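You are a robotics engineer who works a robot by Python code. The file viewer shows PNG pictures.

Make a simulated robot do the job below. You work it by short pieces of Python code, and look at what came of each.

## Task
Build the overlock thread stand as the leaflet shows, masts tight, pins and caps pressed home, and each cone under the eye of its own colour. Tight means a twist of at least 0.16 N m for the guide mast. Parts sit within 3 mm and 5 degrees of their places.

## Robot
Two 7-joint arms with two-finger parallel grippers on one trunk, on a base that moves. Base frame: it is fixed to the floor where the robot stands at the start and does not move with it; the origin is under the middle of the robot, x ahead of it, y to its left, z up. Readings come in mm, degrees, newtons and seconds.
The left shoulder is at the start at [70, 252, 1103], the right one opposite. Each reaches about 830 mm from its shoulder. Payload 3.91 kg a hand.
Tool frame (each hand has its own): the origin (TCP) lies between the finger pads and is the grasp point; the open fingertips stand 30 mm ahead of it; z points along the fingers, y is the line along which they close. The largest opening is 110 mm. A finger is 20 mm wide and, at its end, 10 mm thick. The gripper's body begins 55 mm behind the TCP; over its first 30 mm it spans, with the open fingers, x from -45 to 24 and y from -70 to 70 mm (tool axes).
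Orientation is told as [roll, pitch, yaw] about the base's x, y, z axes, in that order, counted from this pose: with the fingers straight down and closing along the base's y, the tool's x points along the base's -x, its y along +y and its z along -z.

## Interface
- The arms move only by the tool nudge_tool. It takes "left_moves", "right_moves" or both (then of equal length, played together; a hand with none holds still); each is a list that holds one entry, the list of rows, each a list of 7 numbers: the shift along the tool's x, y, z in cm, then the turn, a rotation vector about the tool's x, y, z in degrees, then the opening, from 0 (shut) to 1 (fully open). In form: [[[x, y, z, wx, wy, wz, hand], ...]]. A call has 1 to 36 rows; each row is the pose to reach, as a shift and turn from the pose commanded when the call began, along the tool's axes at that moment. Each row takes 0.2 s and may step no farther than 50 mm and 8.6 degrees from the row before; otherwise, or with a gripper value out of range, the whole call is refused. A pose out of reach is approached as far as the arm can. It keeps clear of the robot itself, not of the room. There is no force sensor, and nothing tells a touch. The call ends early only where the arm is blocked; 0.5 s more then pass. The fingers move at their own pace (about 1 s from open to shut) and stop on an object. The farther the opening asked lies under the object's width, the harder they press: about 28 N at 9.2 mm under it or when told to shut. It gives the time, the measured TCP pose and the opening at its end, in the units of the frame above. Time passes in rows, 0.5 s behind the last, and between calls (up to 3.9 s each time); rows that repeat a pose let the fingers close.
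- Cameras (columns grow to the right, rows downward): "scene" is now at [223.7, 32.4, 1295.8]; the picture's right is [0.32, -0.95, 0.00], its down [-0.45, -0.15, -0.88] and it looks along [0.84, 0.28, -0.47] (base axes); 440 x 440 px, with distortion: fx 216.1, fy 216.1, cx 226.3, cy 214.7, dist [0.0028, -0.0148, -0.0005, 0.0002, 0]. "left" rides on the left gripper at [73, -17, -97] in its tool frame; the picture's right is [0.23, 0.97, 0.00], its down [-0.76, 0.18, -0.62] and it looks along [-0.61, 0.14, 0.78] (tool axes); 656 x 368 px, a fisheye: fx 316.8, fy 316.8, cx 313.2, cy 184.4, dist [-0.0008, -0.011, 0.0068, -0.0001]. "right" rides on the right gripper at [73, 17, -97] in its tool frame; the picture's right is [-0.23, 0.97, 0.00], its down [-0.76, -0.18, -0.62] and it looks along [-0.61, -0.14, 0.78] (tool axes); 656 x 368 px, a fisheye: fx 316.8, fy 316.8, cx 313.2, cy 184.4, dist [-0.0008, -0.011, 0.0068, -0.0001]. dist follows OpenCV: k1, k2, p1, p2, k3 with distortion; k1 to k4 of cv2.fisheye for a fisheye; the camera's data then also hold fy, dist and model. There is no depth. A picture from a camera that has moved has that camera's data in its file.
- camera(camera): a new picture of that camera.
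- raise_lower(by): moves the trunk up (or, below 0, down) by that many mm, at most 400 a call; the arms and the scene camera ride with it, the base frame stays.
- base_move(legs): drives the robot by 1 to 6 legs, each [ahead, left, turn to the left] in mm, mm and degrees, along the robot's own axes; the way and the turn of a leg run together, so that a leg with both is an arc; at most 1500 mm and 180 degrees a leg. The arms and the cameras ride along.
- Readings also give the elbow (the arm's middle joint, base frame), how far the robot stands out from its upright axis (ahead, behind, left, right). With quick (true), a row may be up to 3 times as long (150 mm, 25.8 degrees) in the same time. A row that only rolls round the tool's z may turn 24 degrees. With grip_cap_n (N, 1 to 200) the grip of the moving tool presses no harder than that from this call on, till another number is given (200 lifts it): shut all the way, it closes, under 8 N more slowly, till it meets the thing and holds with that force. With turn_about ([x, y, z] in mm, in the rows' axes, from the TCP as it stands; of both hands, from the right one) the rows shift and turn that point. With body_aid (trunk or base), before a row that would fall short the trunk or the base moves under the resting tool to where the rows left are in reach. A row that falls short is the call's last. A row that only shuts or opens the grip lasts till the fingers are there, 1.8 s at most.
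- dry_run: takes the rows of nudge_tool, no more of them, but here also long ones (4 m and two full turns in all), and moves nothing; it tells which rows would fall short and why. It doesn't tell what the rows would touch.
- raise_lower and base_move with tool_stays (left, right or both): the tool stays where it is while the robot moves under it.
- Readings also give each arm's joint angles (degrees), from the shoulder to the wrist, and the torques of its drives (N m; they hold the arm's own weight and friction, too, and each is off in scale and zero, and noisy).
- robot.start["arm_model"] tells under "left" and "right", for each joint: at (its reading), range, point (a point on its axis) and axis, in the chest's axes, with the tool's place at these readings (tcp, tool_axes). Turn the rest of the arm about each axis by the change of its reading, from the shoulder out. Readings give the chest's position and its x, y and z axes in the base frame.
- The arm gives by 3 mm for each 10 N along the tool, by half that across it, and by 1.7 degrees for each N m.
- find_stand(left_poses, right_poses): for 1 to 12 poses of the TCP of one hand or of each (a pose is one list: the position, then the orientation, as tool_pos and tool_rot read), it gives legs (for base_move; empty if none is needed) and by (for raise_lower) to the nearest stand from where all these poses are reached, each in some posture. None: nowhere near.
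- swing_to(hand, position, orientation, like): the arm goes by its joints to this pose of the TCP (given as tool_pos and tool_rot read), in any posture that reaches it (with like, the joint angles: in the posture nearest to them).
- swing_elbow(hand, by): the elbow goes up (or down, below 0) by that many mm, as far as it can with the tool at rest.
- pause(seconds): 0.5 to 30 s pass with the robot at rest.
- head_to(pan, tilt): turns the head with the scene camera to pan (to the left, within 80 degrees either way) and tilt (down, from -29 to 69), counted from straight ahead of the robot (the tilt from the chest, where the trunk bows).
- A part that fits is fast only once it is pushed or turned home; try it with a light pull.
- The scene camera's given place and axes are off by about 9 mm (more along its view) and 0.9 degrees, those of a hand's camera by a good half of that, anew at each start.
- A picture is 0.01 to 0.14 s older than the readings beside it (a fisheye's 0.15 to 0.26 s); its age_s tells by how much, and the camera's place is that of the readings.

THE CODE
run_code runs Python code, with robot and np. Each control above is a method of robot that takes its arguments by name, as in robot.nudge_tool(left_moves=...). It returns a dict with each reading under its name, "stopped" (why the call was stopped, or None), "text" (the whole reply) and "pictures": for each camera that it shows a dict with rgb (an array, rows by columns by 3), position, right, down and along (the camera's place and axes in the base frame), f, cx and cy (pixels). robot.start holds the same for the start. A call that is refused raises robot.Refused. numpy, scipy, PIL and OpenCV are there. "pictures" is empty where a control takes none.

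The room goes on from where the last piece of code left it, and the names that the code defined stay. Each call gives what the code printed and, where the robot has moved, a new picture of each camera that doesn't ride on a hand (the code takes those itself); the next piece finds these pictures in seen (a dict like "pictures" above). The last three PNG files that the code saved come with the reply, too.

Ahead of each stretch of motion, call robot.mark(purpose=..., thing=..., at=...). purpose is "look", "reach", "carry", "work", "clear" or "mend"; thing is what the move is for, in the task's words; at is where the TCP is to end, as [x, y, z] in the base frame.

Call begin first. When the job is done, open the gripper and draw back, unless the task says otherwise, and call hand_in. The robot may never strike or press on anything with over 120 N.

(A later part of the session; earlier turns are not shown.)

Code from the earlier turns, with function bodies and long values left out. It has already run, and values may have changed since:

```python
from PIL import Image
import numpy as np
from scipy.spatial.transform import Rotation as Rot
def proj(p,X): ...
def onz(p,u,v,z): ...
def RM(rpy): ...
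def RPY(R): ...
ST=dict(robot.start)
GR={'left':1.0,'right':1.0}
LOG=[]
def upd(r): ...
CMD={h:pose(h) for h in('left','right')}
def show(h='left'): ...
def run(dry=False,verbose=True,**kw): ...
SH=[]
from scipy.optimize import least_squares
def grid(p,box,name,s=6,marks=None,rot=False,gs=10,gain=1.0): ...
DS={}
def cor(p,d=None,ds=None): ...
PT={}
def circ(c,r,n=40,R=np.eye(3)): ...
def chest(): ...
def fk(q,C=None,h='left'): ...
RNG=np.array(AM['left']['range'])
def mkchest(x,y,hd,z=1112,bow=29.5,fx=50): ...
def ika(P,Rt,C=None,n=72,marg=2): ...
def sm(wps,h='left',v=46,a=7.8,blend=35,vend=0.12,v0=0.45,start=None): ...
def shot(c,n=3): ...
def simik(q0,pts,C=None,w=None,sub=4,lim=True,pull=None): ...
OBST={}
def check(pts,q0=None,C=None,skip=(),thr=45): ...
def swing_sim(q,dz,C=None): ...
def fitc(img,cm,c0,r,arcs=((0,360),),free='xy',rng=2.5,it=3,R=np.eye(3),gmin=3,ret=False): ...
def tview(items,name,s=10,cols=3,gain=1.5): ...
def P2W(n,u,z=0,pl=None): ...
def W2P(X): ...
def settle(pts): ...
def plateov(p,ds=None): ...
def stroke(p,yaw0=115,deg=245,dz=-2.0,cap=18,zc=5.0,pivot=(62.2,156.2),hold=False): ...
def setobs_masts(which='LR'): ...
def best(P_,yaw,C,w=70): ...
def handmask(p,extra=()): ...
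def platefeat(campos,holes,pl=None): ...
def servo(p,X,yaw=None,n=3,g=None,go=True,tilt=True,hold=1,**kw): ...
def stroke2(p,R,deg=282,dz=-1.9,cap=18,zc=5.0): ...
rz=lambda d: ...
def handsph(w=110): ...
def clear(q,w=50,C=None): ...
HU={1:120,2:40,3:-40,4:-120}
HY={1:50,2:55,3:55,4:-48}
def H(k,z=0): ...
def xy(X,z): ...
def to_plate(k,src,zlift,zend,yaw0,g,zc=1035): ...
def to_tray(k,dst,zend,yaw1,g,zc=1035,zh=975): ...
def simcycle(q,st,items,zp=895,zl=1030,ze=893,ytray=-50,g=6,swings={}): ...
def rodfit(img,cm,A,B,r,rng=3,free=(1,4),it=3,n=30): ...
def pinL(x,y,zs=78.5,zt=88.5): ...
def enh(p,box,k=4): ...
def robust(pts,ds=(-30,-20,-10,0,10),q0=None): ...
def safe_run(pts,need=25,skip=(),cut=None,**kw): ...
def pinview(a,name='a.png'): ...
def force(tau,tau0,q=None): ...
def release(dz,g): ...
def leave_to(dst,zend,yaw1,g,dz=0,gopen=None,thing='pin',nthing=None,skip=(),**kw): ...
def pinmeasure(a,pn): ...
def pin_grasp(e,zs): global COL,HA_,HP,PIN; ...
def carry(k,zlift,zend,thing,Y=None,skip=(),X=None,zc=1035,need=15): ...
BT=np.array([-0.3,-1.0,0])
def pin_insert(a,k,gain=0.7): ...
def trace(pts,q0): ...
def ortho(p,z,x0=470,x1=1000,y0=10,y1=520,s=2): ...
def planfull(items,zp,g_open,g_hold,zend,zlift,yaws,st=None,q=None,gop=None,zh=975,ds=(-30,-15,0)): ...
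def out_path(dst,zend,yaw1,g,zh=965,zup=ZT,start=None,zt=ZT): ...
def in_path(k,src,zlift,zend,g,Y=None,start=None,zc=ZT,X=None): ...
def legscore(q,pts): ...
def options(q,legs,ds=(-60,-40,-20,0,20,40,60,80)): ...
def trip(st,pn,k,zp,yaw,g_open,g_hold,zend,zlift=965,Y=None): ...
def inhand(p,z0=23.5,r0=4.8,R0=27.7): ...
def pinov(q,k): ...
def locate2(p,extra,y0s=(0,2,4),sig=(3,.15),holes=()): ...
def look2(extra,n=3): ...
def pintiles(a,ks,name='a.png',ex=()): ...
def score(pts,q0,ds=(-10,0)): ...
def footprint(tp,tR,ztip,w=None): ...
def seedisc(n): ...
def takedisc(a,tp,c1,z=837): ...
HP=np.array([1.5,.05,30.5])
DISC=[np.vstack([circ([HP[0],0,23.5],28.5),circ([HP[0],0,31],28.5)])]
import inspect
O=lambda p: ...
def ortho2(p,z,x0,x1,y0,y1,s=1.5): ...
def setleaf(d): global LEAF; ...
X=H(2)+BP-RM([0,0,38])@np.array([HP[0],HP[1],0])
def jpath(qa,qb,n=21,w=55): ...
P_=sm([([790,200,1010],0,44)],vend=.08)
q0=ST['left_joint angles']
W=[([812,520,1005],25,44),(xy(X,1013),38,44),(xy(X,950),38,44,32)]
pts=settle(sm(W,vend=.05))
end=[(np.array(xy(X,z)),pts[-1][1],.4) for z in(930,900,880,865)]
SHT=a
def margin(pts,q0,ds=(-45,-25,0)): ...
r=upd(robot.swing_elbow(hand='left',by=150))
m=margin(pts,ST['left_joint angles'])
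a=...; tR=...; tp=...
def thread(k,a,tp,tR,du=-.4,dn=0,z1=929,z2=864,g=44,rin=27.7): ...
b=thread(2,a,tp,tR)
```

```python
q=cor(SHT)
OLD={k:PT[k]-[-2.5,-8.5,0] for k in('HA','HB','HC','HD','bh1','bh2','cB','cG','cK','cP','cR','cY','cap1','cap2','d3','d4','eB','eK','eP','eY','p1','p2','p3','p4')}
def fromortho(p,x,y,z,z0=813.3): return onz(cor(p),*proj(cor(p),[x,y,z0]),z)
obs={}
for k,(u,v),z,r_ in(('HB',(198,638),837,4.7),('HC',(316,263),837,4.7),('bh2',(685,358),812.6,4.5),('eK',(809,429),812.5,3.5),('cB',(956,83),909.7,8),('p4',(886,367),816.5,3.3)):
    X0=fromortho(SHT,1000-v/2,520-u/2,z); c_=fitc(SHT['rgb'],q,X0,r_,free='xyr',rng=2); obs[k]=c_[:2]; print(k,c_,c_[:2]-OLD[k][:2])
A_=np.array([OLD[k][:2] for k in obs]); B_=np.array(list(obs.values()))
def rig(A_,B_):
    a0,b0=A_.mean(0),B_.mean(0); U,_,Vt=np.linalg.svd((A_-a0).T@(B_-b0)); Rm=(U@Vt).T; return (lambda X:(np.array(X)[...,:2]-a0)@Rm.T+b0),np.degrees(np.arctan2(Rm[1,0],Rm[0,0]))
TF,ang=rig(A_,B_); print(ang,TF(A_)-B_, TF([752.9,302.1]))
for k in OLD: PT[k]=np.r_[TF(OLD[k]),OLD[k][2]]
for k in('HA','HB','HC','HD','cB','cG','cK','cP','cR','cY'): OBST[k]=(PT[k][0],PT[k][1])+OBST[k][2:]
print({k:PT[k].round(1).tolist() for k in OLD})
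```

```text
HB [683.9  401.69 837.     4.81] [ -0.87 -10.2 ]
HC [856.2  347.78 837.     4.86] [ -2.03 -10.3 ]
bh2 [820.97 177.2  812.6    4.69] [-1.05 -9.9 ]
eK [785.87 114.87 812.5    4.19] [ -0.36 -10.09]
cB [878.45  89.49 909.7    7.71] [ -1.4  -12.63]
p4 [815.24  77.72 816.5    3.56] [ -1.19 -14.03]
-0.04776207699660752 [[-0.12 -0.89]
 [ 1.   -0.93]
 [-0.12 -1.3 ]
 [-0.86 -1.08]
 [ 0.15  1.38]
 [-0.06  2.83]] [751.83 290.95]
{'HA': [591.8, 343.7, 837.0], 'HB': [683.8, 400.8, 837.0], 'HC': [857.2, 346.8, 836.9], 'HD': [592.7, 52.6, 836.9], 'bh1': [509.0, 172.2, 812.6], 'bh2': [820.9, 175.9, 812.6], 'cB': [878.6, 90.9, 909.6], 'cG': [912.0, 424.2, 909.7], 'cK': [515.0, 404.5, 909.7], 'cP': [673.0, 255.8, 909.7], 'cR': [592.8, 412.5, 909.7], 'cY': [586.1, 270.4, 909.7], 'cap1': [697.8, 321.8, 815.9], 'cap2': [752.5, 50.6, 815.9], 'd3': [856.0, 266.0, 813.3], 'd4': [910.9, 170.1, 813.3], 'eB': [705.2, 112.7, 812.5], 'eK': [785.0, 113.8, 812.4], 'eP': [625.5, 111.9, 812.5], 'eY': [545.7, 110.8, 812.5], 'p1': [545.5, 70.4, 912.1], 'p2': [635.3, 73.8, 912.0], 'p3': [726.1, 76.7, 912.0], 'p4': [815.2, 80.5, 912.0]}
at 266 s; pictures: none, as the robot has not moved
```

```python
def lower_release(z_from,z_to,thing,g_hold=44,g_open=68,v=24):
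    c,R=CMD['left']; pts=sm([(c+[0,0,z_to-z_from],None,g_hold,v)],vend=.25); Q=check(pts,thr=15)
    robot.mark(purpose='carry',thing=thing,at=list(map(float,pts[-1][0])))
    r=run(left=pts+[pts[-1],(pts[-1][0],pts[-1][1],g_open/110)])
    return r
lower_release(929,864,'grey disc')
b=shot('left',2); DS[b['id']]=np.array([-.5,1.5,0,0,0,0.]); q=cor(b)
grid(b,(200,30,430,230),'b.png',3,[proj(q,circ(H(2,7),27.7)),proj(q,circ(H(2,0),27.7))],gain=1.4)
def outW(dst,zend,yaw1,g,zt=1005,ym=None,start=None,zh=965):
    p,R=start or CMD['left']; Y=RPY(R)[2]; d=np.array(xy(dst,0))+BT
    f=(p[1]-520)/max(p[1]-d[1],1); ym=Y+(yaw1-Y)*f if ym is None else ym
    return [(xy(p,zt+8),Y,g,42),([812,520,zt],ym,g),(xy(d,zh),yaw1,g),(xy(d,zend),yaw1,g,32)]
q0=ST['left_joint angles']
for zt in(990,1005,1030):
    for ym in(None,38):
        pts=sm(outW(PT['d3'],852,-25,68,zt,ym),vend=.04); Q=simik(q0,pts); print(zt,ym,len(pts),margin(pts,q0,(-25,-10,0)),Q[-1].round(),min(clear(q_,68)['leaf_hand'] for q_ in Q).round())
```

```text
rows 5 err 0.0 q [  76.  126. -131.   80.  141.  -36.   30.] elbow [ 622.  731. 1289.] {'leaf_arm': (61, 4), 'pin2': (6, 4)}
left t 268.0 pos [816.  778.3 862.4] rot [ 0.  -0.2 38. ] w 68.2 | meas-cmd [-0.2  -0.32 -1.2 ] [ 0.12 -0.16 -0.  ] | stopped None
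   q [77.2, 127.1, -130.1, 80.6, 138.3, -36.3, 31.4] elbow [618.2, 734.3, 1285.7] tau [-8.79, 9.11, 2.84, -4.73, -0.07, 0.12, 0.03]
990 None 20 [(53, 78), (44, 73), (70, 100)] [-46. 110.  18.  78. 115. -47.  40.] 68.0
990 38 22 [(53, 77), (28, 67), (70, 110)] [-44. 113.  12.  78. 119. -45.  38.] 80.0
1005 None 20 [(53, 77), (38, 72), (70, 104)] [-45. 111.  16.  78. 116. -47.  40.] 74.0
1005 38 22 [(53, 76), (63, 95), (70, 111)] [-43. 114.  11.  78. 121. -44.  38.] 81.0
1030 None 21 [(53, 76), (30, 68), (70, 108)] [-44. 112.  13.  78. 118. -45.  39.] 80.0
1030 38 23 [(46, 74), (63, 102), (70, 113)] [-43. 115.   9.  78. 123. -43.  37.] 80.0
at 268 s; pictures: scene, b.png
```

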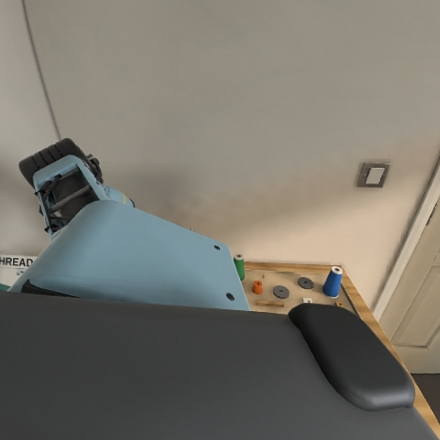

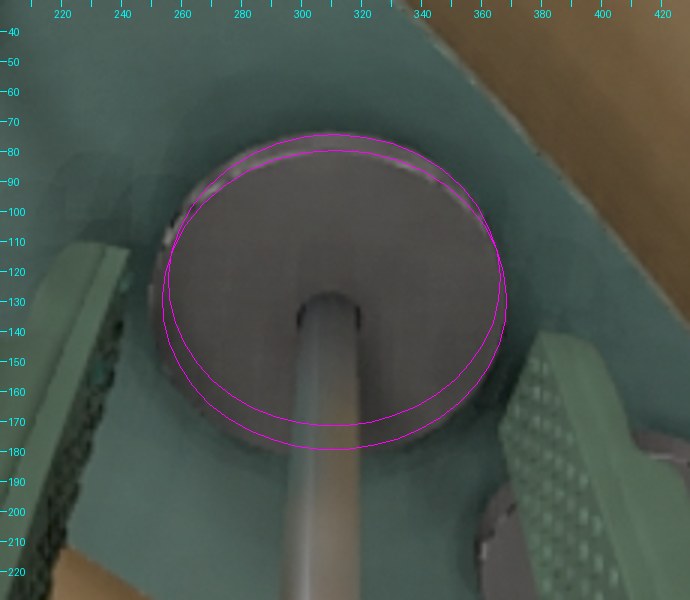

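```python
pts=settle(sm(outW(PT['d3'],852,-25,68,1010,25),vend=.04))
for d in(15,25,35):
    q1=swing_sim(q0,d); print(d,q1.round(),margin(pts,q1,(-30,-20,-10,0)))
robot.mark(purpose='reach',thing='grey disc',at=list(map(float,xy(PT['d3'],837))))
r=upd(robot.swing_elbow(hand='left',by=25)); show('left')
m=margin(pts,ST['left_joint angles'],(-25,-10,0)); print(m); check(pts,thr=25)
if m[0][1]>97 and m[0][0]>30:
    safe_run(pts,need=30); a,tp,tR,c1=seedisc('d3')
```

```text
15 [  64.  121. -131.   81.  164.  -31.   15.] [(42, 73), (66, 100), (74, 115), (84, 123)]
25 [  64.  121. -131.   81.  164.  -31.   15.] [(42, 73), (66, 100), (74, 115), (84, 123)]
35 [  64.  121. -131.   81.  164.  -31.   15.] [(42, 73), (66, 100), (74, 115), (84, 123)]
left t 268.8 pos [816.2 778.  862.5] rot [ 0.  -0.3 38. ] w 68.2 | meas-cmd [-0.   -0.62 -1.1 ] [ 0.18 -0.24 -0.  ] | stopped None
   q [70.2, 123.5, -131.3, 80.6, 151.2, -32.9, 23.3] elbow [638.4, 718.3, 1296.9] tau [-7.78, 10.66, 1.34, -5.43, -0.05, 0.24, -0.04]
[(44, 73), (70, 109), (78, 119)]
rows 22 err 0.0 q [-43. 120.   2.  78. 132. -39.  32.] elbow [ 725.  428. 1269.] {'leaf_arm': (78, 0), 'HC': (20, 20), 'pin2': (24, 0)}
at 269 s; pictures: scene
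```

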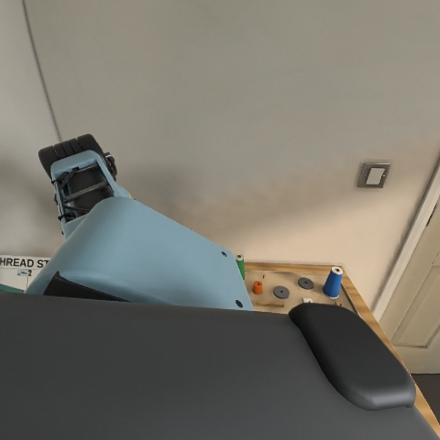

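```python
safe_run(pts,need=30); a,tp,tR,c1=seedisc('d3')
def inW(k,zlift,zend,g,Y=None,start=None,zc=1005,X=None): return in_path(k,None,zlift,zend,g,Y=Y,start=start,zc=zc,X=X)
c,R=CMD['left']; tgt=c+np.array([c1[0]-tp[0],c1[1]-tp[1],837-tp[2]])
B=[(tgt,R,.4)]+sm(inW(3,975,950,68,start=(tgt,R)),start=(tgt,R),vend=.04)
print(margin(B,ST['left_joint angles'],(-45,-30,-15,0,20,40)))
```

```text
left t 273.4 pos [857.6 264.8 851.9] rot [  0.1  -0.1 -24.9] w 68.2 | meas-cmd [ 1.89 -0.22 -0.1 ] [ 0.05 -0.13  0.1 ] | stopped None
   q [-44.7, 113.1, 12.5, 77.2, 119.6, -44.5, 38.3] elbow [728.9, 455.6, 1247.2] tau [10.44, 7.74, 4.51, -4.56, -0.06, 0.24, -0.04]
   predicted [-43. 119.   3.  78. 132. -39.  33.] real [-45. 113.  12.  77. 120. -44.  38.] min clr 78
d3 hole [854.76 267.38 813.3    4.85] tcp [857.59 265.83 852.1 ] d [-2.83  1.55]
[(-26, 33), (-50, 32), (-58, 32), (128, 110), (130, 120), (130, 129)]
at 273 s; pictures: scene, a.png
```

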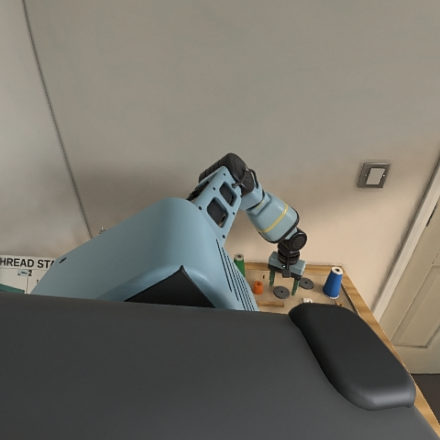

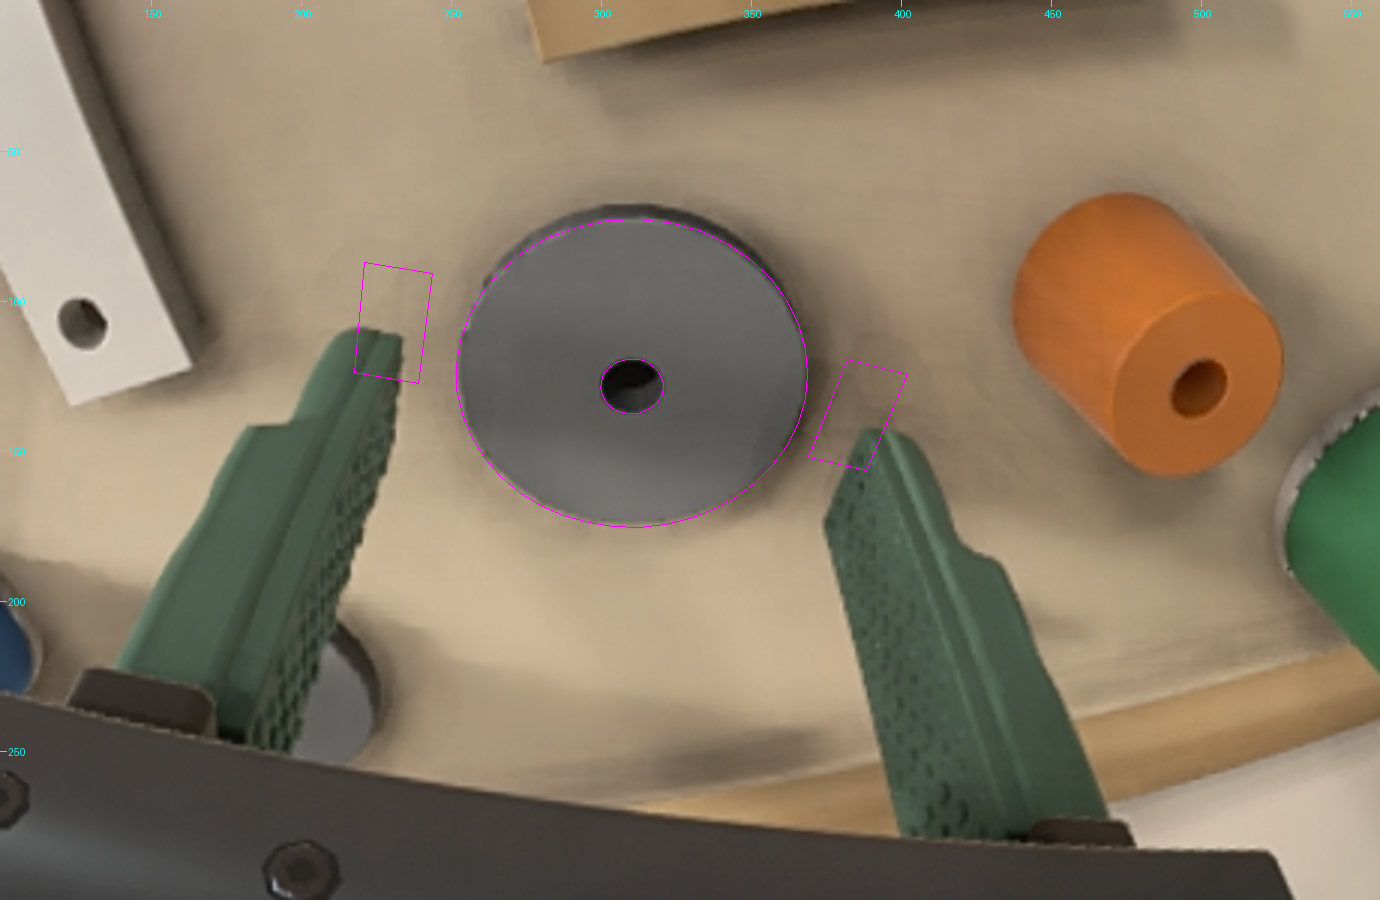

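```python
print(swing_sim(ST['left_joint angles'],45).round(),swing_sim(ST['left_joint angles'],60).round())
r=upd(robot.swing_elbow(hand='left',by=50)); show('left')
a,tp,tR,c1=seedisc('d3')
HP=takedisc(a,tp,c1); print(HP)
B=sm(inW(3,975,950,44),vend=.04); print(margin(B,ST['left_joint angles'],(-45,-30,-15,0)))
```

```text
[-45. 132. -13.  77. 164. -32.  13.] [-45. 132. -13.  77. 164. -32.  13.]
left t 274.6 pos [858.  264.6 851.9] rot [  0.1  -0.2 -24.9] w 68.2 | meas-cmd [ 2.29 -0.42 -0.1 ] [ 0.01 -0.22  0.1 ] | stopped None
   q [-42.5, 124.9, -5.0, 77.4, 145.0, -35.0, 24.9] elbow [714.4, 404.2, 1278.1] tau [12.17, 6.89, 2.25, -4.98, -0.16, 0.03, 0.06]
d3 hole [855.59 266.94 813.3    4.84] tcp [858.03 265.65 852.14] d [-2.44  1.29]
left t 276.4 pos [853.6 264.6 836. ] rot [  0.1  -0.1 -24.9] w 52.7 | meas-cmd [ 0.33 -1.71 -0.86] [ 0.05 -0.13  0.1 ] | stopped None
   q [-48.0, 122.6, 1.1, 75.7, 139.9, -35.1, 28.0] elbow [722.8, 407.8, 1264.0] tau [12.02, 6.98, 2.73, -4.91, -0.09, 0.15, -0.03]
  hole [-0.25  0.12 23.5   4.9 ] rim [ 0.42  0.12 23.19 27.7 ] hole2 [-0.05  0.07 23.19  4.89]
[-0.25  0.12 30.5 ]
[(-51, 32), (125, 100), (130, 115), (130, 122)]
at 276 s; pictures: scene, a.png
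```

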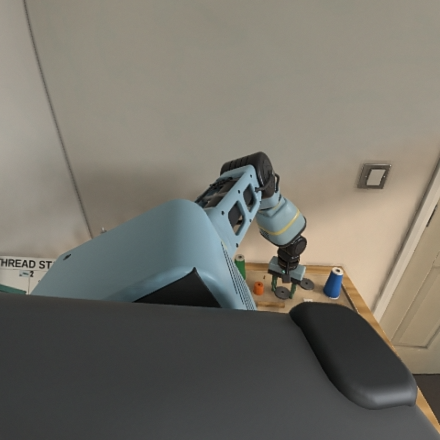

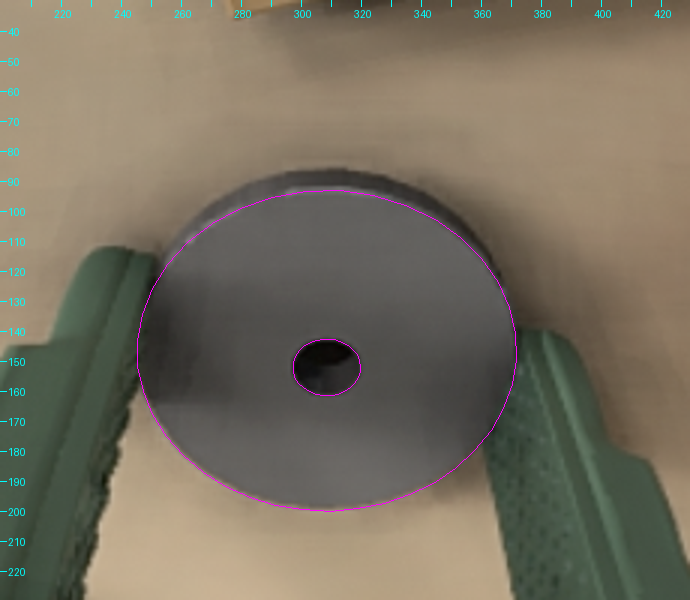

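```python
def simik2(q0,pts,par=None,C=None,sub=2,tail=0):
    k,m,pw,lam,wr=PAR if par is None else par
    q=np.array(q0,float); out=[]; p0,R0_=fk(q,C)[:2]; I7=np.eye(7)
    for P_,Rt,g in list(pts)+[pts[-1]]*tail:
        rv=Rot.from_matrix(R0_.T@Rt).as_rotvec()
        for t in np.linspace(0,1,sub+1)[1:]:
            Pt=p0+(P_-p0)*t; Rr=R0_@Rot.from_rotvec(rv*t).as_matrix()
            for it in range(3):
                p,R,pp,ax=fk(q,C)
                e=np.concatenate([(Pt-p),wr*Rot.from_matrix(Rr@R.T).as_rotvec()]); J=np.concatenate([np.cross(ax,p-pp).T,wr*ax.T])
                Ji=J.T@np.linalg.inv(J@J.T+lam*np.eye(6)); dq=np.degrees(Ji@e)
                if it==0:
                    gl=np.maximum(0,1-(q-RNG[:,0])/m)**pw-np.maximum(0,1-(RNG[:,1]-q)/m)**pw
                    dq+=k*(I7-Ji@J)@gl
                q=np.clip(q+dq,RNG[:,0],RNG[:,1])
        p0,R0_=P_,Rt; out.append(q.copy())
    return np.array(out)
def mkpts(q,W,**kw):
    st=fk(q)[:2]; return sm(W(st[0]),start=st,**kw)
DATA=[]
def addD(q,pts,qe): DATA.append((np.array(q,float),pts,np.array(qe,float)))
def dnp(q,dzs): p,R=fk(q)[:2]; return [(p+[0,0,z],R,.4) for z in dzs]
q=(70.2,123.5,-131.3,80.6,151.2,-32.9,23.3); addD(q,settle(sm(outW([856,266,0],852,-25,68,1010,25,start=fk(q)[:2]),start=fk(q)[:2],vend=.04)),(-44.7,113.1,12.5,77.2,119.6,-44.5,38.3))
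q=(68.9,133.5,-129.1,72.9,154.5,-47,18.4); addD(q,dnp(q,(-7,-15,-22,-22.5)),(75.3,134,-129.9,72.1,147.2,-46.7,22.4))
q=(75.3,134,-129.9,72.1,147.2,-46.7,22.4); addD(q,dnp(q,(-9,-29,-49,-60,-65)),(91.2,132.9,-135.9,66.9,134.4,-46,28.1))
q=(-16.2,134.7,-9.1,92.2,138.4,-48.3,66.5); addD(q,settle(mkpts(q,lambda p:[([812,520,1005],25,44),([815.5,779.6,1013],38,44),([815.5,779.6,950],38,44,32)],vend=.05)),(65.2,135,-117.8,86,140.8,-42.7,30.3))
q=(-65.3,51.1,84.3,111.4,85.8,-91.2,59.2); addD(q,mkpts(q,lambda p:[([791,202,1010],0,44)],vend=.08),(-46.5,101.7,56.9,91.9,94.9,-82.3,84.8))
q=(91.2,132.9,-135.9,66.9,134.4,-46,28.1); addD(q,settle(mkpts(q,lambda p:[(xy(p,1038),45,44,42),([812,520,1030],5,44),([750,293.5,965],-25,44),([750,293.5,852],-25,44,32)],vend=.04)),(-22,99.2,2.3,105.2,86.8,-51.5,67.7))
q=(-17.3,124.8,-44.6,112.6,138.5,-7.1,130.0); q=(-20.8,123.6,-42.3,111.2,138.2,-6.0,130.5); addD(q,settle(mkpts(q,lambda p:[(p+[0,-1.5,25],82,44,22),([790,450,965],80,44),([814,520,1008],68,44),([806.5,858.4,1014],45,44),([806.5,858.4,952],45,44,32)],vend=.05)),(81.4,140,-121.7,72.8,131.2,-54.2,31.2))
q=(-31.7,102.7,7.4,103.3,88.6,-46.4,68.3); addD(q,settle(sm(in_path(2,None,975,950,44,start=fk(q)[:2],zc=1005),start=fk(q)[:2],vend=.05))[:9],(-46.5,49.2,79.2,111.7,77.7,-104.2,57.4))
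import time; t0=time.time()
def errs(par): return [simik2(q,p,par)[-1]-qe for q,p,qe in DATA]
for par in[(0,25,1,10,300),(3,25,1,10,300),(3,20,1,10,300),(5,25,2,10,300),(3,30,2,10,300),(5,20,1,10,300),(3,25,1,300,300),(3,25,1,2000,300)]:
    print(par,[ (round(e[0]),round(e[1]),round(e[4])) for e in errs(par)])
print(time.time()-t0)
```

```text
(0, 25, 1, 10, 300) [(1, 6, 12), (-3, -2, 7), (-5, -4, 12), (-2, -1, 3), (-18, -1, -4), (-4, 0, 0), (-2, -1, 2), (89, 84, 45)]
(3, 25, 1, 10, 300) [(0, 2, 4), (0, -1, 1), (-3, -2, 7), (-1, 0, 1), (-4, 0, -1), (-3, 7, 5), (-4, -2, 5), (90, 84, 45)]
(3, 20, 1, 10, 300) [(0, 4, 7), (-1, -1, 2), (-4, -3, 10), (-2, -1, 2), (-5, -1, -1), (-3, 8, 6), (-4, -2, 5), (89, 84, 45)]
(5, 25, 2, 10, 300) [(0, 3, 7), (-1, -1, 2), (-4, -3, 9), (-2, -1, 2), (-4, 0, -1), (-4, 11, 8), (-4, -2, 7), (89, 84, 45)]
(3, 30, 2, 10, 300) [(0, 3, 6), (-1, -1, 2), (-4, -3, 9), (-1, 0, 1), (-6, -1, -1), (-3, 6, 4), (-3, -1, 5), (90, 84, 45)]
(5, 20, 1, 10, 300) [(0, 3, 6), (0, 0, 0), (-3, -2, 9), (-2, -1, 3), (-3, 0, -1), (-4, 12, 9), (-5, -2, 7), (89, 84, 45)]
(3, 25, 1, 300, 300) [(0, 2, 4), (0, -1, 1), (-3, -2, 7), (-1, 0, 1), (-4, 0, -1), (-3, 7, 5), (-4, -2, 5), (89, 84, 45)]
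(3, 25, 1, 2000, 300) [(0, 2, 4), (0, -1, 1), (-3, -2, 7), (-1, 0, 1), (-4, 0, -1), (-3, 7, 5), (-4, -2, 5), (89, 84, 45)]
1.9907219409942627
at 276 s; pictures: none, as the robot has not moved
```

```python
def simik2(q0,pts,par=None,C=None,sub=2,tail=0):
    k,n,k1,ke,wr=PAR if par is None else par
    q=np.array(q0,float); out=[]; p0,R0_=fk(q,C)[:2]; I7=np.eye(7); mid=RNG.mean(1); hr=(RNG[:,1]-RNG[:,0])/2
    for P_,Rt,g in list(pts)+[pts[-1]]*tail:
        rv=Rot.from_matrix(R0_.T@Rt).as_rotvec()
        for t in np.linspace(0,1,sub+1)[1:]:
            Pt=p0+(P_-p0)*t; Rr=R0_@Rot.from_rotvec(rv*t).as_matrix()
            for it in range(3):
                p,R,pp,ax=fk(q,C)
                e=np.concatenate([(Pt-p),300*Rot.from_matrix(Rr@R.T).as_rotvec()]); J=np.concatenate([np.cross(ax,p-pp).T,300*ax.T])
                Ji=J.T@np.linalg.inv(J@J.T+10*np.eye(6)); dq=np.degrees(Ji@e)
                if it==0:
                    x=(q-mid)/hr; d=np.minimum(q-RNG[:,0],RNG[:,1]-q)
                    gl=-k*np.sign(x)*np.maximum(0,1-d/n)**wr-k1*x
                    gl[:3]-=ke*np.cross(ax[:3],pp[3]-pp[:3])[:,2]/300
                    dq+=(I7-Ji@J)@gl
                q=np.clip(q+dq,RNG[:,0],RNG[:,1])
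        p0,R0_=P_,Rt; out.append(q.copy())
    return np.array(out)
def res(x): return np.concatenate([e[[0,1,4]] for e in [simik2(q,p,x)[-1]-qe for q,p,qe in DATA[:-1]]])
for x0 in([3,35,0.1,0.1,1],[3,45,0,0,2]):
    s_=least_squares(res,x0,diff_step=.02,max_nfev=12,x_scale=[1,10,.3,.3,.5]); print(s_.x,s_.fun.round().reshape(-1,3).tolist(),simik2(*DATA[-1][:2],s_.x)[-1].round())
```

```text
Traceback (most recent call last):
  File "code169", line 22, in <module>
    s_=least_squares(res,x0,diff_step=.02,max_nfev=12,x_scale=[1,10,.3,.3,.5]); print(s_.x,s_.fun.round().reshape(-1,3).tolist(),simik2(*DATA[-1][:2],s_.x)[-1].round())
  File "code169", line 20, in res
    def res(x): return np.concatenate([e[[0,1,4]] for e in [simik2(q,p,x)[-1]-qe for q,p,qe in DATA[:-1]]])
                                                            ~~~~~~^^^^^^^
  File "code169", line 10, in simik2
    e=np.concatenate([(Pt-p),300*Rot.from_matrix(Rr@R.T).as_rotvec()]); J=np.concatenate([np.cross(ax,p-pp).T,300*ax.T])
                                 ~~~~~~~~~~~~~~~^^^^^^^^
numpy.linalg.LinAlgError: SVD did not converge
at 276 s; pictures: none, as the robot has not moved
```

```python
for x0 in([3,35,0.1,0.1,1],[3,45,0.05,0.05,2]):
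    s_=least_squares(res,x0,diff_step=.03,max_nfev=12,x_scale=[1,10,.3,.3,.5],bounds=([0,10,-2,-2,.5],[15,80,3,3,4])); print(s_.x,s_.fun.round().reshape(-1,3).tolist(),simik2(*DATA[-1][:2],s_.x)[-1].round())
```

```text
[ 3.78 32.    0.13 -0.61  0.96] [[-1.0, 0.0, 1.0], [1.0, 0.0, -2.0], [-1.0, -1.0, 4.0], [2.0, 1.0, -3.0], [-0.0, 0.0, -0.0], [-4.0, 1.0, 0.0], [-2.0, -1.0, 3.0]] [ 43. 133. -75. 112. 123. -44.  48.]
[ 4.92 39.49  0.   -0.54  1.74] [[-1.0, 0.0, 1.0], [1.0, 0.0, -2.0], [-2.0, -1.0, 4.0], [2.0, 1.0, -3.0], [-0.0, 0.0, -0.0], [-4.0, 1.0, 0.0], [-2.0, -1.0, 3.0]] [ 43. 133. -75. 112. 123. -44.  48.]
at 276 s; pictures: none, as the robot has not moved
```

```python
PAR=(3.8,32,0.1,-0.2,1)
print('tipping case min J2',simik2(*DATA[-1][:2])[:,1].min())
def margin2(pts,q0=None,ds=(-15,0)):
    q0=ST['left_joint angles'] if q0 is None else q0; o=[]
    for d in ds:
        Q=simik2(swing_sim(q0,d) if d else q0,pts); o.append((round(min(clear(q,pt[2]*110)['leaf_arm'] for q,pt in zip(Q,pts))),round(Q[:,1].min()),round(Q[-1,4])))
    return o
def go(pts,purpose,thing,at=None,need=30,j2=106,thr=22,skip=(),ds=(-15,0),**kw):
    q0=np.array(ST['left_joint angles']); m=margin2(pts,ds=ds); print('  margins',m); check(pts,thr=thr,skip=skip)
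    if min(x[0] for x in m)<need or min(x[1] for x in m)<j2: print('NOT RUN'); return False
    robot.mark(purpose=purpose,thing=thing,at=list(map(float,pts[-1][0] if at is None else at)))
    r=run(left=pts,**kw); addD(q0,pts,ST['left_joint angles']); return not r['stopped']
def toplate(k,zlift,zend,Y=None,zc=1005,X=None):
    Yw=HY[k] if Y is None else Y; off=RM([0,0,Yw])@np.array([HP[0],HP[1],0]); X0=H(k) if X is None else X
    return settle(sm(in_path(k,None,zlift,zend,GR['left']*110,Y=Y,X=X0-off,zc=zc),vend=.05))
HP=np.array([-.15,.1,30.5]); DISC=[np.vstack([circ([HP[0],0,23.5],28.5),circ([HP[0],0,31],28.5)])]
pts=toplate(3,975,950)
if go(pts,'carry','grey disc',xy(H(3),864)):
    a,tp,tR=look2(DISC+[]); h,o,h2=inhand(a); pintiles(a,[(3,0),(4,95),(1,95)])
    q=cor(a); grid(a,(0,0,656,368),'b.png',2,plateov(a)[:4]+sum([pinov(q,k) for k in(1,2,3,4)],[]),gs=50,gain=1.3)
```

```text
tipping case min J2 97.01166308498634
  margins [(129, 115, 138), (130, 122, 140)]
rows 18 err 0.0 q [  43.  130. -107.   96.  157.  -33.   30.] elbow [ 636.  661. 1384.] {'leaf_arm': (130, 16), 'pin3': (19, 16)}
left t 280.1 pos [823.  699.8 949.8] rot [-0.2 -0.2 37.8] w 52.7 | meas-cmd [ 1.18  0.84 -0.2 ] [-0.03 -0.28 -0.2 ] | stopped None
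   q [51.7, 131.9, -107.1, 95.8, 143.3, -36.1, 39.5] elbow [620.4, 688.0, 1370.8] tau [-5.26, 13.99, 2.74, -4.89, -0.06, 0.12, 0.0]
  locate2 99 n 59 [-0.71  1.5   0.15 -0.02 -0.    0.1 ]
  held pt (plate) [ -0.89 -40.06 103.17] tcp-cmd [0.21 2.33 0.35] rpy [-0.09, -0.19, 37.91]
  hole [-0.21  0.16 23.5   4.95] rim [-1.33  0.16 25.12 27.7 ] hole2 [-1.24  0.39 25.12  5.02]
at 280 s; pictures: scene, a.png, b.png
```

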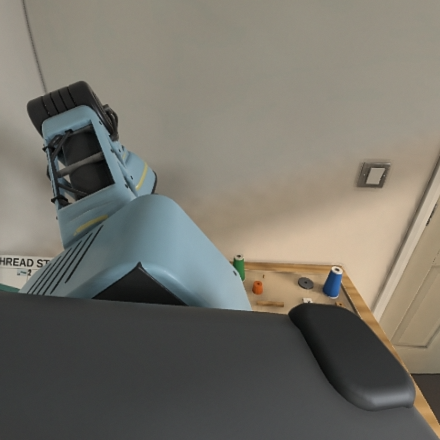

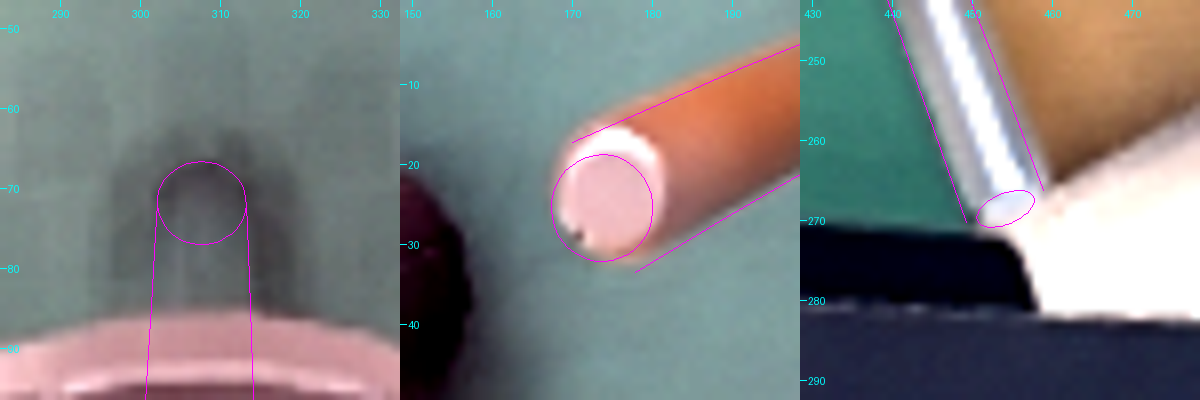

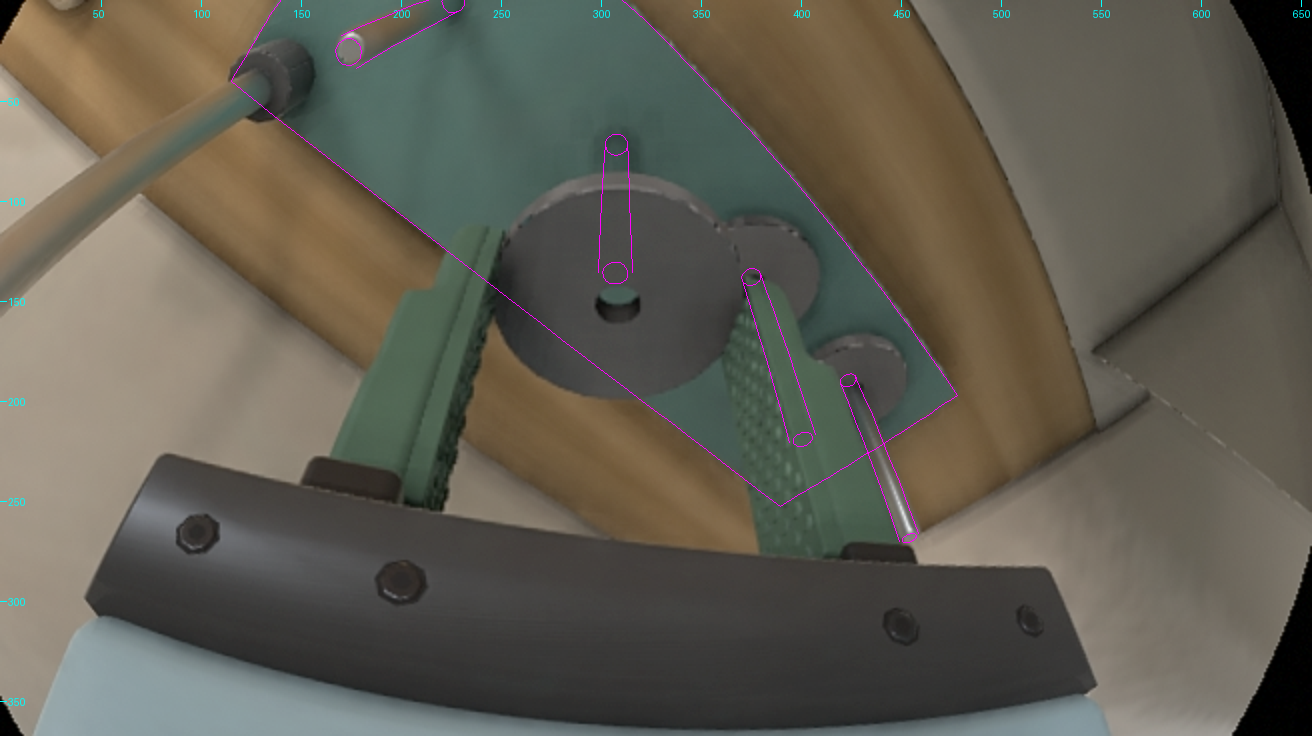

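```python
b=thread(3,a,tp,tR,du=-.3,dn=-.3)
tview([(b,(200,30,430,230),[circ([HP[0],0,23.5],27.7),circ([HP[0],0,23.5],4.9)])],'a.png',3,1,1.3)
# plan for d4
c,R=CMD['left']; st=(c+[0,0,-65],R); q1=simik2(ST['left_joint angles'],[(c+[0,0,-30],R,.6),st+(.6,)])[-1]
for yw in(-110,-90,-70,70,90,110):
    g0=GR['left']; GR['left']=68/110
    A=sm(outW(PT['d4'],837,yw,68,1005,start=st),start=st,vend=.04); Q=simik2(q1,A); GR['left']=g0
    cl=clear(Q[-1],68); print(yw,len(A),Q[-1].round(),'err %.1f'%np.linalg.norm(fk(Q[-1])[0]-A[-1][0]),{k:round(v) for k,v in cl.items() if v<40},margin2(A,q1))
```

```text
corr [ 0.61 -0.19  0.  ]
  F [-0.1   1.06 -0.35] dz -0.4494393019817835
-110 28 [ 71.  49. -38.  32.  59. -81. -63.] err 0.0 {'cB': 16} [(77, 50, 65), (70, 49, 59)]
-90 25 [ 70.  48. -35.  32.  57. -82. -43.] err 0.0 {'cB': 9} [(75, 50, 63), (61, 48, 57)]
-70 23 [ 69.  48. -32.  32.  55. -82. -23.] err 0.0 {'cB': -3} [(76, 49, 60), (50, 48, 55)]
70 21 [-66. 133.  23.  36. 153. -56. 111.] err 78.0 {'cB': 15} [(77, 115, 151), (87, 123, 153)]
90 21 [-66. 133.  23.  36. 154. -56. 131.] err 77.4 {'cB': 2} [(77, 120, 153), (87, 124, 154)]
110 21 [-66. 133.  21.  35. 156. -56. 150.] err 75.7 {'cB': -8} [(77, 123, 155), (87, 124, 156)]
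at 281 s; pictures: scene, a.png
```

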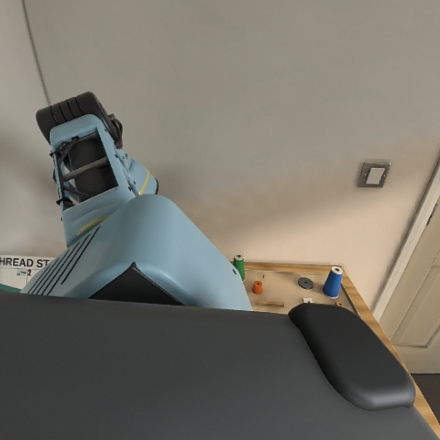

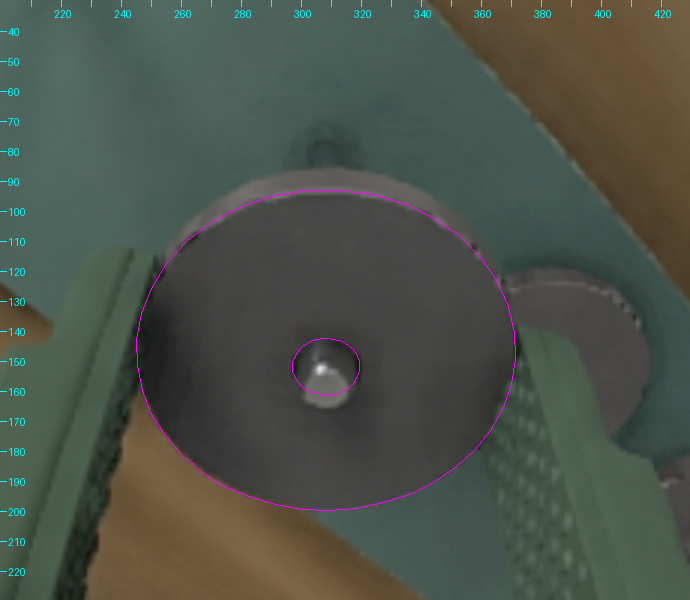

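```python
lower_release(929,864,'grey disc')
b=shot('left',2); DS[b['id']]=np.array([-.5,1.5,0,0,0,0.]); q=cor(b)
grid(b,(200,30,430,230),'b.png',3,[proj(q,circ(H(3,7),27.7)),proj(q,circ(H(3,0),27.7))],gain=1.4)
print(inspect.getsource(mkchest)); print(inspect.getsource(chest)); print(ST['chest position'],ST['chest axes'])
for i in(0,8,10,12,39,70): print(i,[ (k,SH[i].get(k)) for k in SH[i] if k in('chest',)])
import re
seenp=set()
for t in LOG:
    m=re.search(r'trunk travel left.*?\n',t); m2=re.search(r'chest position.*?\n.*?\n',t); m3=re.search(r'robot x, y, heading.*?\n',t)
    if m and m2:
        key=(m.group(0)[-18:],m3.group(0)[-8:])
        if key not in seenp: seenp.add(key); print(m.group(0),m3.group(0),m2.group(0))
```

```text
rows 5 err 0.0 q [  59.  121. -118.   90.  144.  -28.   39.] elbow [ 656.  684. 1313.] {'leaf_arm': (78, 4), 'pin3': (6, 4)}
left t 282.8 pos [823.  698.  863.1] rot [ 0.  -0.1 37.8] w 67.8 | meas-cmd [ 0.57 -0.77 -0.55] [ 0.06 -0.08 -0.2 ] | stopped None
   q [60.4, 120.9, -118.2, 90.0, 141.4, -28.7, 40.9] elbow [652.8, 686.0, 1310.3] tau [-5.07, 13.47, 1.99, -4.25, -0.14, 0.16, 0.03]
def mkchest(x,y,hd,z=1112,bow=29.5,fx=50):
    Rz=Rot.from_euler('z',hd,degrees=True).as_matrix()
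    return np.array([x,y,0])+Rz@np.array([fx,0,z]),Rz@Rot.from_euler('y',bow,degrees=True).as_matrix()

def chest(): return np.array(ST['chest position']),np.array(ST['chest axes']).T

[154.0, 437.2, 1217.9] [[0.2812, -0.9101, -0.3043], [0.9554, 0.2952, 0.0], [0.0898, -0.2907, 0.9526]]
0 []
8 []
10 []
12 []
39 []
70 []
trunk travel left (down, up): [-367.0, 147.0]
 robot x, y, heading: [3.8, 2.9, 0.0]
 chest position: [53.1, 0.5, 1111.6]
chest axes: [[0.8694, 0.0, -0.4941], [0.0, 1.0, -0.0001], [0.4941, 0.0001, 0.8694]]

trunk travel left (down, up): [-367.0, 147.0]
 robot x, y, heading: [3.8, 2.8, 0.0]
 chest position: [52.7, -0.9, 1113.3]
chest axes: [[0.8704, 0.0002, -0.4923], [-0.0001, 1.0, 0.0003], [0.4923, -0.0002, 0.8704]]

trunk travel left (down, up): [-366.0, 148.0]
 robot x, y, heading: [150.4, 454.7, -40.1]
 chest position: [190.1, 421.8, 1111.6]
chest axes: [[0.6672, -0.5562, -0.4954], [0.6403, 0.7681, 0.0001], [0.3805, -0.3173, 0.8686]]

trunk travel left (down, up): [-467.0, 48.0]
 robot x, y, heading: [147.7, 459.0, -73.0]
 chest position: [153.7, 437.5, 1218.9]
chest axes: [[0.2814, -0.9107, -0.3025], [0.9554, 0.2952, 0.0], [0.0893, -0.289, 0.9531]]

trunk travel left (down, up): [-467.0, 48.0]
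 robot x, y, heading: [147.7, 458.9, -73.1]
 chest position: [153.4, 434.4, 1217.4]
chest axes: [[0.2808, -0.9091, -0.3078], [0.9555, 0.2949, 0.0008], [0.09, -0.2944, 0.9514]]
at 283 s; pictures: scene, b.png
```

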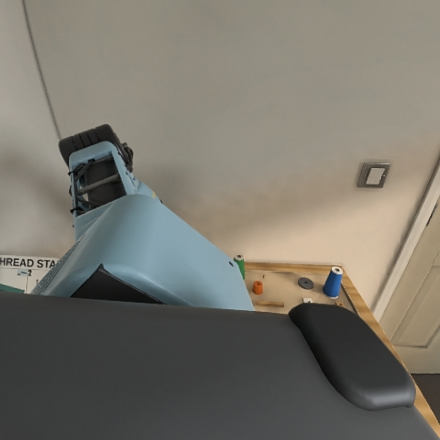

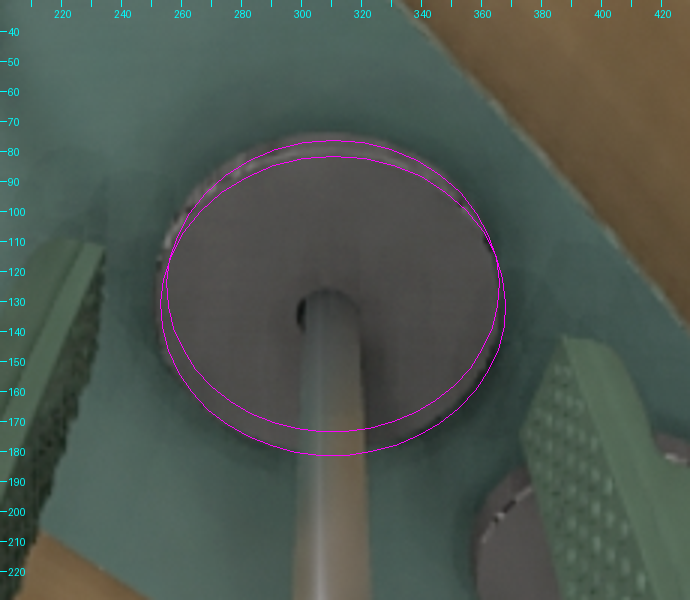

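```python
def chz(dz):
    t=-dz/106.; return mkchest(147.7,459,-73,z=1218+dz,bow=17.7+11.8*t,fx=22.7+(51-22.7)*t)
def postures(P,Rt,C=None):
    o,d=ika(P,Rt,C,n=144,marg=0); o=[(q,e) for q,e in o if q[1]>90]
    if not o: return 'd %.0f none'%d
    b=max(o,key=lambda x:np.minimum(x[0]-RNG[:,0],RNG[:,1]-x[0]).min()); return 'd %.0f n %d best %s'%(d,len(o),b[0].round())
for dz in(0,-40,-70,-100):
    print(dz,'d4',postures([911,170,837],RM([0,0,-110]),chz(dz)),'| cB',postures([879,91,890],RM([0,0,-40]),chz(dz)),'| cap2',postures([752,51,840],RM([0,0,-90]),chz(dz)))
for tl in(10,15,20):
    Rt=Rot.from_euler('x',-tl,degrees=True).as_matrix()@RM([0,0,-100]); print('tilt',tl,Rt[:,2],postures([911,170+30*np.sin(np.radians(tl)),837],Rt))
```

```text
0 d4 d 631 none | cB d 638 none | cap2 d 593 n 4 best [-65. 146.  23.  56. 142. -47. -20.]
-40 d4 d 613 n 48 best [-56. 136.   0.  46. -10.  53. 106.] | cB d 623 n 35 best [-57. 138.  22.  40. 147. -64.  11.] | cap2 d 572 n 25 best [-57. 137.  37.  65. 122. -54. -10.]
-70 d4 d 601 n 58 best [-46. 127.  16.  52. 143. -56. -63.] | cB d 613 n 49 best [-50. 131.  36.  46. 129. -69.  18.] | cap2 d 559 n 29 best [-50. 132.  42.  70. 115. -59.  -6.]
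-100 d4 d 590 n 64 best [-39. 120.  28.  57. 126. -63. -55.] | cB d 604 n 58 best [-44. 126.  46.  51. 118. -74.  22.] | cap2 d 547 n 32 best [-47. 127.  51.  74. 107. -66.  -2.]
tilt 10 [ 0.   -0.17 -0.98] d 614 none
tilt 15 [ 0.   -0.26 -0.97] d 607 n 19 best [-65. 133.  -1.  49.  13.  40.  96.]
tilt 20 [ 0.   -0.34 -0.94] d 601 n 31 best [ -63.  131.   -0.   52. -160.  -37.  -92.]
at 283 s; pictures: none, as the robot has not moved
```

```python
def best(P,yaw,C,w=50):
    o,d=ika(P,RM([0,0,yaw]),C,n=72,marg=0); o=[(q,e) for q,e in o if q[1]>90 and q[4]>0]
    if not o: return 'none'
    L=[(np.minimum(q-RNG[:,0],RNG[:,1]-q).min(),clear(q,w,C)['leaf_arm'],q) for q,e in o]
    g=[l for l in L if l[0]>=12] or [max(L,key=lambda l:l[0])]; b=max(g,key=lambda l:l[1]); return 'lim %2d clr %3d J1 %3d J2 %3d J5 %3d'%(b[0],b[1],b[2][0],b[2][1],b[2][4])
for nm,P,yw in[('h1 low',xy(H(1),865),45),('h1 hi',xy(H(1),1030),45),('h2 low',xy(H(2),865),38),('h3 low',xy(H(3),865),38),('h4 low',xy(H(4),865),-42),('h4 hi',xy(H(4),1030),-42),('mid',[812,520,1030],0),('bar',[881,747,1045],5),('capL',[866,902,1050],45),('capR',[896,592,1050],0),('HA',[592,344,850],-45),('cK',[515,404,890],-45),('barpick',[665,174,837],0)]:
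    print(nm.ljust(8),' | '.join(best(P,yw,chz(dz)) for dz in(0,-45,-70)))
```

```text
h1 low   lim 15 clr  70 J1 -50 J2  91 J5  74 | lim 25 clr  47 J1 -11 J2  94 J5  74 | lim 21 clr  34 J1  -4 J2  96 J5  75
h1 hi    lim 13 clr 148 J1  -5 J2 107 J5  67 | lim 14 clr  81 J1 -22 J2 101 J5  82 | lim 13 clr  40 J1 -43 J2  96 J5  92
h2 low   lim 22 clr  86 J1   8 J2 105 J5  52 | lim 24 clr  82 J1  11 J2 110 J5  52 | lim 24 clr  78 J1  12 J2 112 J5  53
h3 low   lim 16 clr  94 J1  -5 J2 112 J5  49 | lim 13 clr  89 J1   8 J2 118 J5  42 | lim 14 clr  85 J1  10 J2 121 J5  42
h4 low   lim 19 clr 109 J1 -46 J2 124 J5  75 | lim 17 clr 108 J1 -46 J2 129 J5  80 | lim 13 clr 108 J1 -52 J2 132 J5  85
h4 hi    lim  9 clr  30 J1 123 J2 137 J5  80 | lim  8 clr  29 J1 118 J2 138 J5  88 | lim 10 clr 156 J1 -55 J2 136 J5  82
mid      lim 12 clr 176 J1  53 J2 134 J5 118 | lim 12 clr 124 J1  86 J2 134 J5 105 | lim 12 clr  96 J1  95 J2 134 J5 104
bar      lim 16 clr 212 J1  29 J2 129 J5   2 | lim 13 clr 186 J1  33 J2 133 J5   3 | lim 12 clr 171 J1  36 J2 134 J5   2
capL     lim 12 clr 164 J1  74 J2 128 J5 151 | lim 12 clr 126 J1  77 J2 129 J5 151 | lim 15 clr  99 J1  81 J2 128 J5 148
capR     lim 14 clr 217 J1  35 J2 132 J5 147 | lim 12 clr 174 J1  58 J2 134 J5 130 | lim 12 clr 145 J1  70 J2 134 J5 122
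HA       lim  8 clr  80 J1  34 J2  91 J5  58 | lim  1 clr   3 J1 134 J2 102 J5  63 | none
cK       none | none | none
barpick  lim 12 clr 222 J1 -47 J2 134 J5 104 | lim 12 clr 207 J1 -31 J2 134 J5 107 | lim 12 clr 199 J1 -22 J2 134 J5 109
at 283 s; pictures: none, as the robot has not moved
```

```python
def best(P,yaw,C,w=50,ml=14):
    o,d=ika(P,RM([0,0,yaw]),C,n=120,marg=0); o=[(q,e) for q,e in o if q[1]>90 and q[4]>0 and q[5]<0]
    if not o: return 'none'
    L=[(np.minimum(q-RNG[:,0],RNG[:,1]-q).min(),clear(q,w,C)['leaf_arm'],q) for q,e in o]
    g=[l for l in L if l[0]>=ml] or [max(L,key=lambda l:l[0])]; b=max(g,key=lambda l:l[1]); return 'lim %2d clr %3d J1 %3d J2 %3d J5 %3d'%(b[0],b[1],b[2][0],b[2][1],b[2][4])
for nm,P,yw in[('h1 low',xy(H(1),865),45),('h1 hi',xy(H(1),1030),45),('h2 low',xy(H(2),865),38),('h2 hi',xy(H(2),1010),38),('h3 low',xy(H(3),865),38),('h3 hi',xy(H(3),1010),38),('h4 low',xy(H(4),865),-42),('h4 hi',xy(H(4),1010),-42),('mid',[812,520,1010],0),('bar',[881,747,1045],5),('capL',[866,902,1050],45),('capR',[896,592,1050],0),('HA',[592,344,850],-45),('HB',[684,401,850],-45),('HD',[593,53,850],-90),('cY',[586,270,890],-45),('cK',[515,404,890],-45),('barpick',[665,174,837],0)]:
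    print(nm.ljust(8),' | '.join(best(P,yw,chz(dz)) for dz in(0,-45,-70)))
```

```text
h1 low   lim 12 clr  33 J1  93 J2 133 J5 131 | lim 13 clr  36 J1  86 J2 133 J5 144 | lim 12 clr  34 J1  84 J2 134 J5 148
h1 hi    lim  7 clr 169 J1  60 J2 139 J5 156 | lim  5 clr 158 J1  62 J2 141 J5 158 | lim  3 clr 150 J1  64 J2 143 J5 157
h2 low   lim 15 clr  65 J1  72 J2 124 J5 147 | lim 16 clr  55 J1  73 J2 130 J5 145 | lim 14 clr  52 J1  71 J2 132 J5 149
h2 hi    lim  8 clr 160 J1  52 J2 138 J5 154 | lim  4 clr 156 J1  55 J2 142 J5 156 | lim  2 clr 150 J1  56 J2 144 J5 158
h3 low   lim 16 clr  80 J1  57 J2 120 J5 147 | lim 14 clr  72 J1  57 J2 126 J5 149 | lim 14 clr  67 J1  59 J2 130 J5 149
h3 hi    lim  8 clr 163 J1  42 J2 137 J5 155 | lim  4 clr 163 J1  44 J2 142 J5 159 | lim  2 clr  -1 J1 126 J2 144 J5  82
h4 low   lim 18 clr  92 J1  39 J2 116 J5 145 | lim 16 clr  83 J1  44 J2 124 J5 147 | lim 17 clr  77 J1  48 J2 128 J5 146
h4 hi    lim 10 clr 165 J1  36 J2 136 J5 149 | lim  8 clr  10 J1 123 J2 138 J5  84 | lim  8 clr   1 J1 123 J2 138 J5  87
mid      lim 14 clr 163 J1  53 J2 132 J5 116 | lim 14 clr  98 J1  93 J2 132 J5 100 | lim 14 clr  57 J1 105 J2 132 J5  98
bar      lim 13 clr 199 J1  53 J2 133 J5 148 | lim 10 clr  42 J1 115 J2 135 J5  83 | lim 10 clr  45 J1 111 J2 136 J5  88
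capL     lim 16 clr 163 J1  76 J2 129 J5 147 | lim 15 clr 125 J1  78 J2 129 J5 148 | lim 14 clr  99 J1  80 J2 128 J5 149
capR     lim 14 clr 218 J1  34 J2 132 J5 148 | lim 14 clr 157 J1  70 J2 132 J5 119 | lim 14 clr 128 J1  79 J2 132 J5 114
HA       lim  8 clr  80 J1  34 J2  91 J5  58 | lim  1 clr   3 J1 134 J2 102 J5  63 | none
HB       lim 16 clr 167 J1 -24 J2 130 J5  31 | lim 12 clr -56 J1 148 J2 130 J5  63 | lim  9 clr -65 J1 157 J2 134 J5  64
HD       lim  3 clr 237 J1 -61 J2 143 J5 105 | lim 10 clr 206 J1 -55 J2 135 J5  97 | lim 13 clr 196 J1 -50 J2 133 J5  97
cY       lim 12 clr 122 J1 -52 J2 101 J5  71 | lim  7 clr  70 J1 -48 J2  94 J5  76 | lim  4 clr  51 J1 -31 J2  92 J5  79
cK       none | none | none
barpick  lim 15 clr 216 J1 -48 J2 131 J5 100 | lim 15 clr 200 J1 -32 J2 131 J5 103 | lim 15 clr 192 J1 -23 J2 131 J5 106
at 283 s; pictures: none, as the robot has not moved
```

```python
q0=ST['left_joint angles']
for yw in(15,22,28,35,42):
    o,d=ika([911,170,837],RM([0,0,yw]),chz(-70),n=72,marg=5); q_=[q for q,e in o if q[1]>90 and q[4]>0 and q[5]<0]
    print(yw,len(q_),{k:round(v) for k,v in clear(q_[0],68,chz(-70)).items() if v<40})
for zh in(920,935,950):
    pts=settle(sm(outW(PT['d4'],zh,28,68,1005,zh=zh+45),vend=.04)); Q=simik2(q0,pts); print(zh,len(pts),Q[-1].round(),'err %.1f'%np.linalg.norm(fk(Q[-1])[0]-pts[-1][0]),margin2(pts))
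```

```text
15 9 {'cB': 11}
22 9 {'cB': 15}
28 9 {'cB': 11}
35 9 {'cB': 8}
42 9 {'cB': 8}
920 20 [-58. 128.  24.  46. 139. -62.  76.] err 0.0 [(77, 106, 135), (86, 117, 139)]
935 20 [-55. 128.  23.  47. 139. -63.  76.] err 0.0 [(77, 107, 134), (86, 118, 139)]
950 20 [-53. 127.  21.  48. 138. -64.  77.] err 0.0 [(77, 108, 134), (86, 119, 138)]
at 283 s; pictures: none, as the robot has not moved
```

```python
pts=settle(sm(outW(PT['d4'],930,22,68,1005,zh=975),vend=.04))
if go(pts,'reach','grey disc',xy(PT['d4'],837)):
    a,tp,tR,c1=seedisc('d4'); q=cor(a)
    grid(a,(0,0,656,368),'b.png',2,[proj(q,circ(PT['cB'],17)),proj(q,circ(xy(PT['cB'],806),27)),proj(q,circ(PT['d4'],27.7))],gs=50,gain=1.3)
```

```text
margins [(77, 105, 134), (86, 116, 139)]
rows 20 err 0.0 q [-55. 131.  13.  47. 149. -60.  67.] elbow [ 702.  354. 1252.] {'leaf_arm': (87, 0)}
NOT RUN
at 283 s; pictures: none, as the robot has not moved
```

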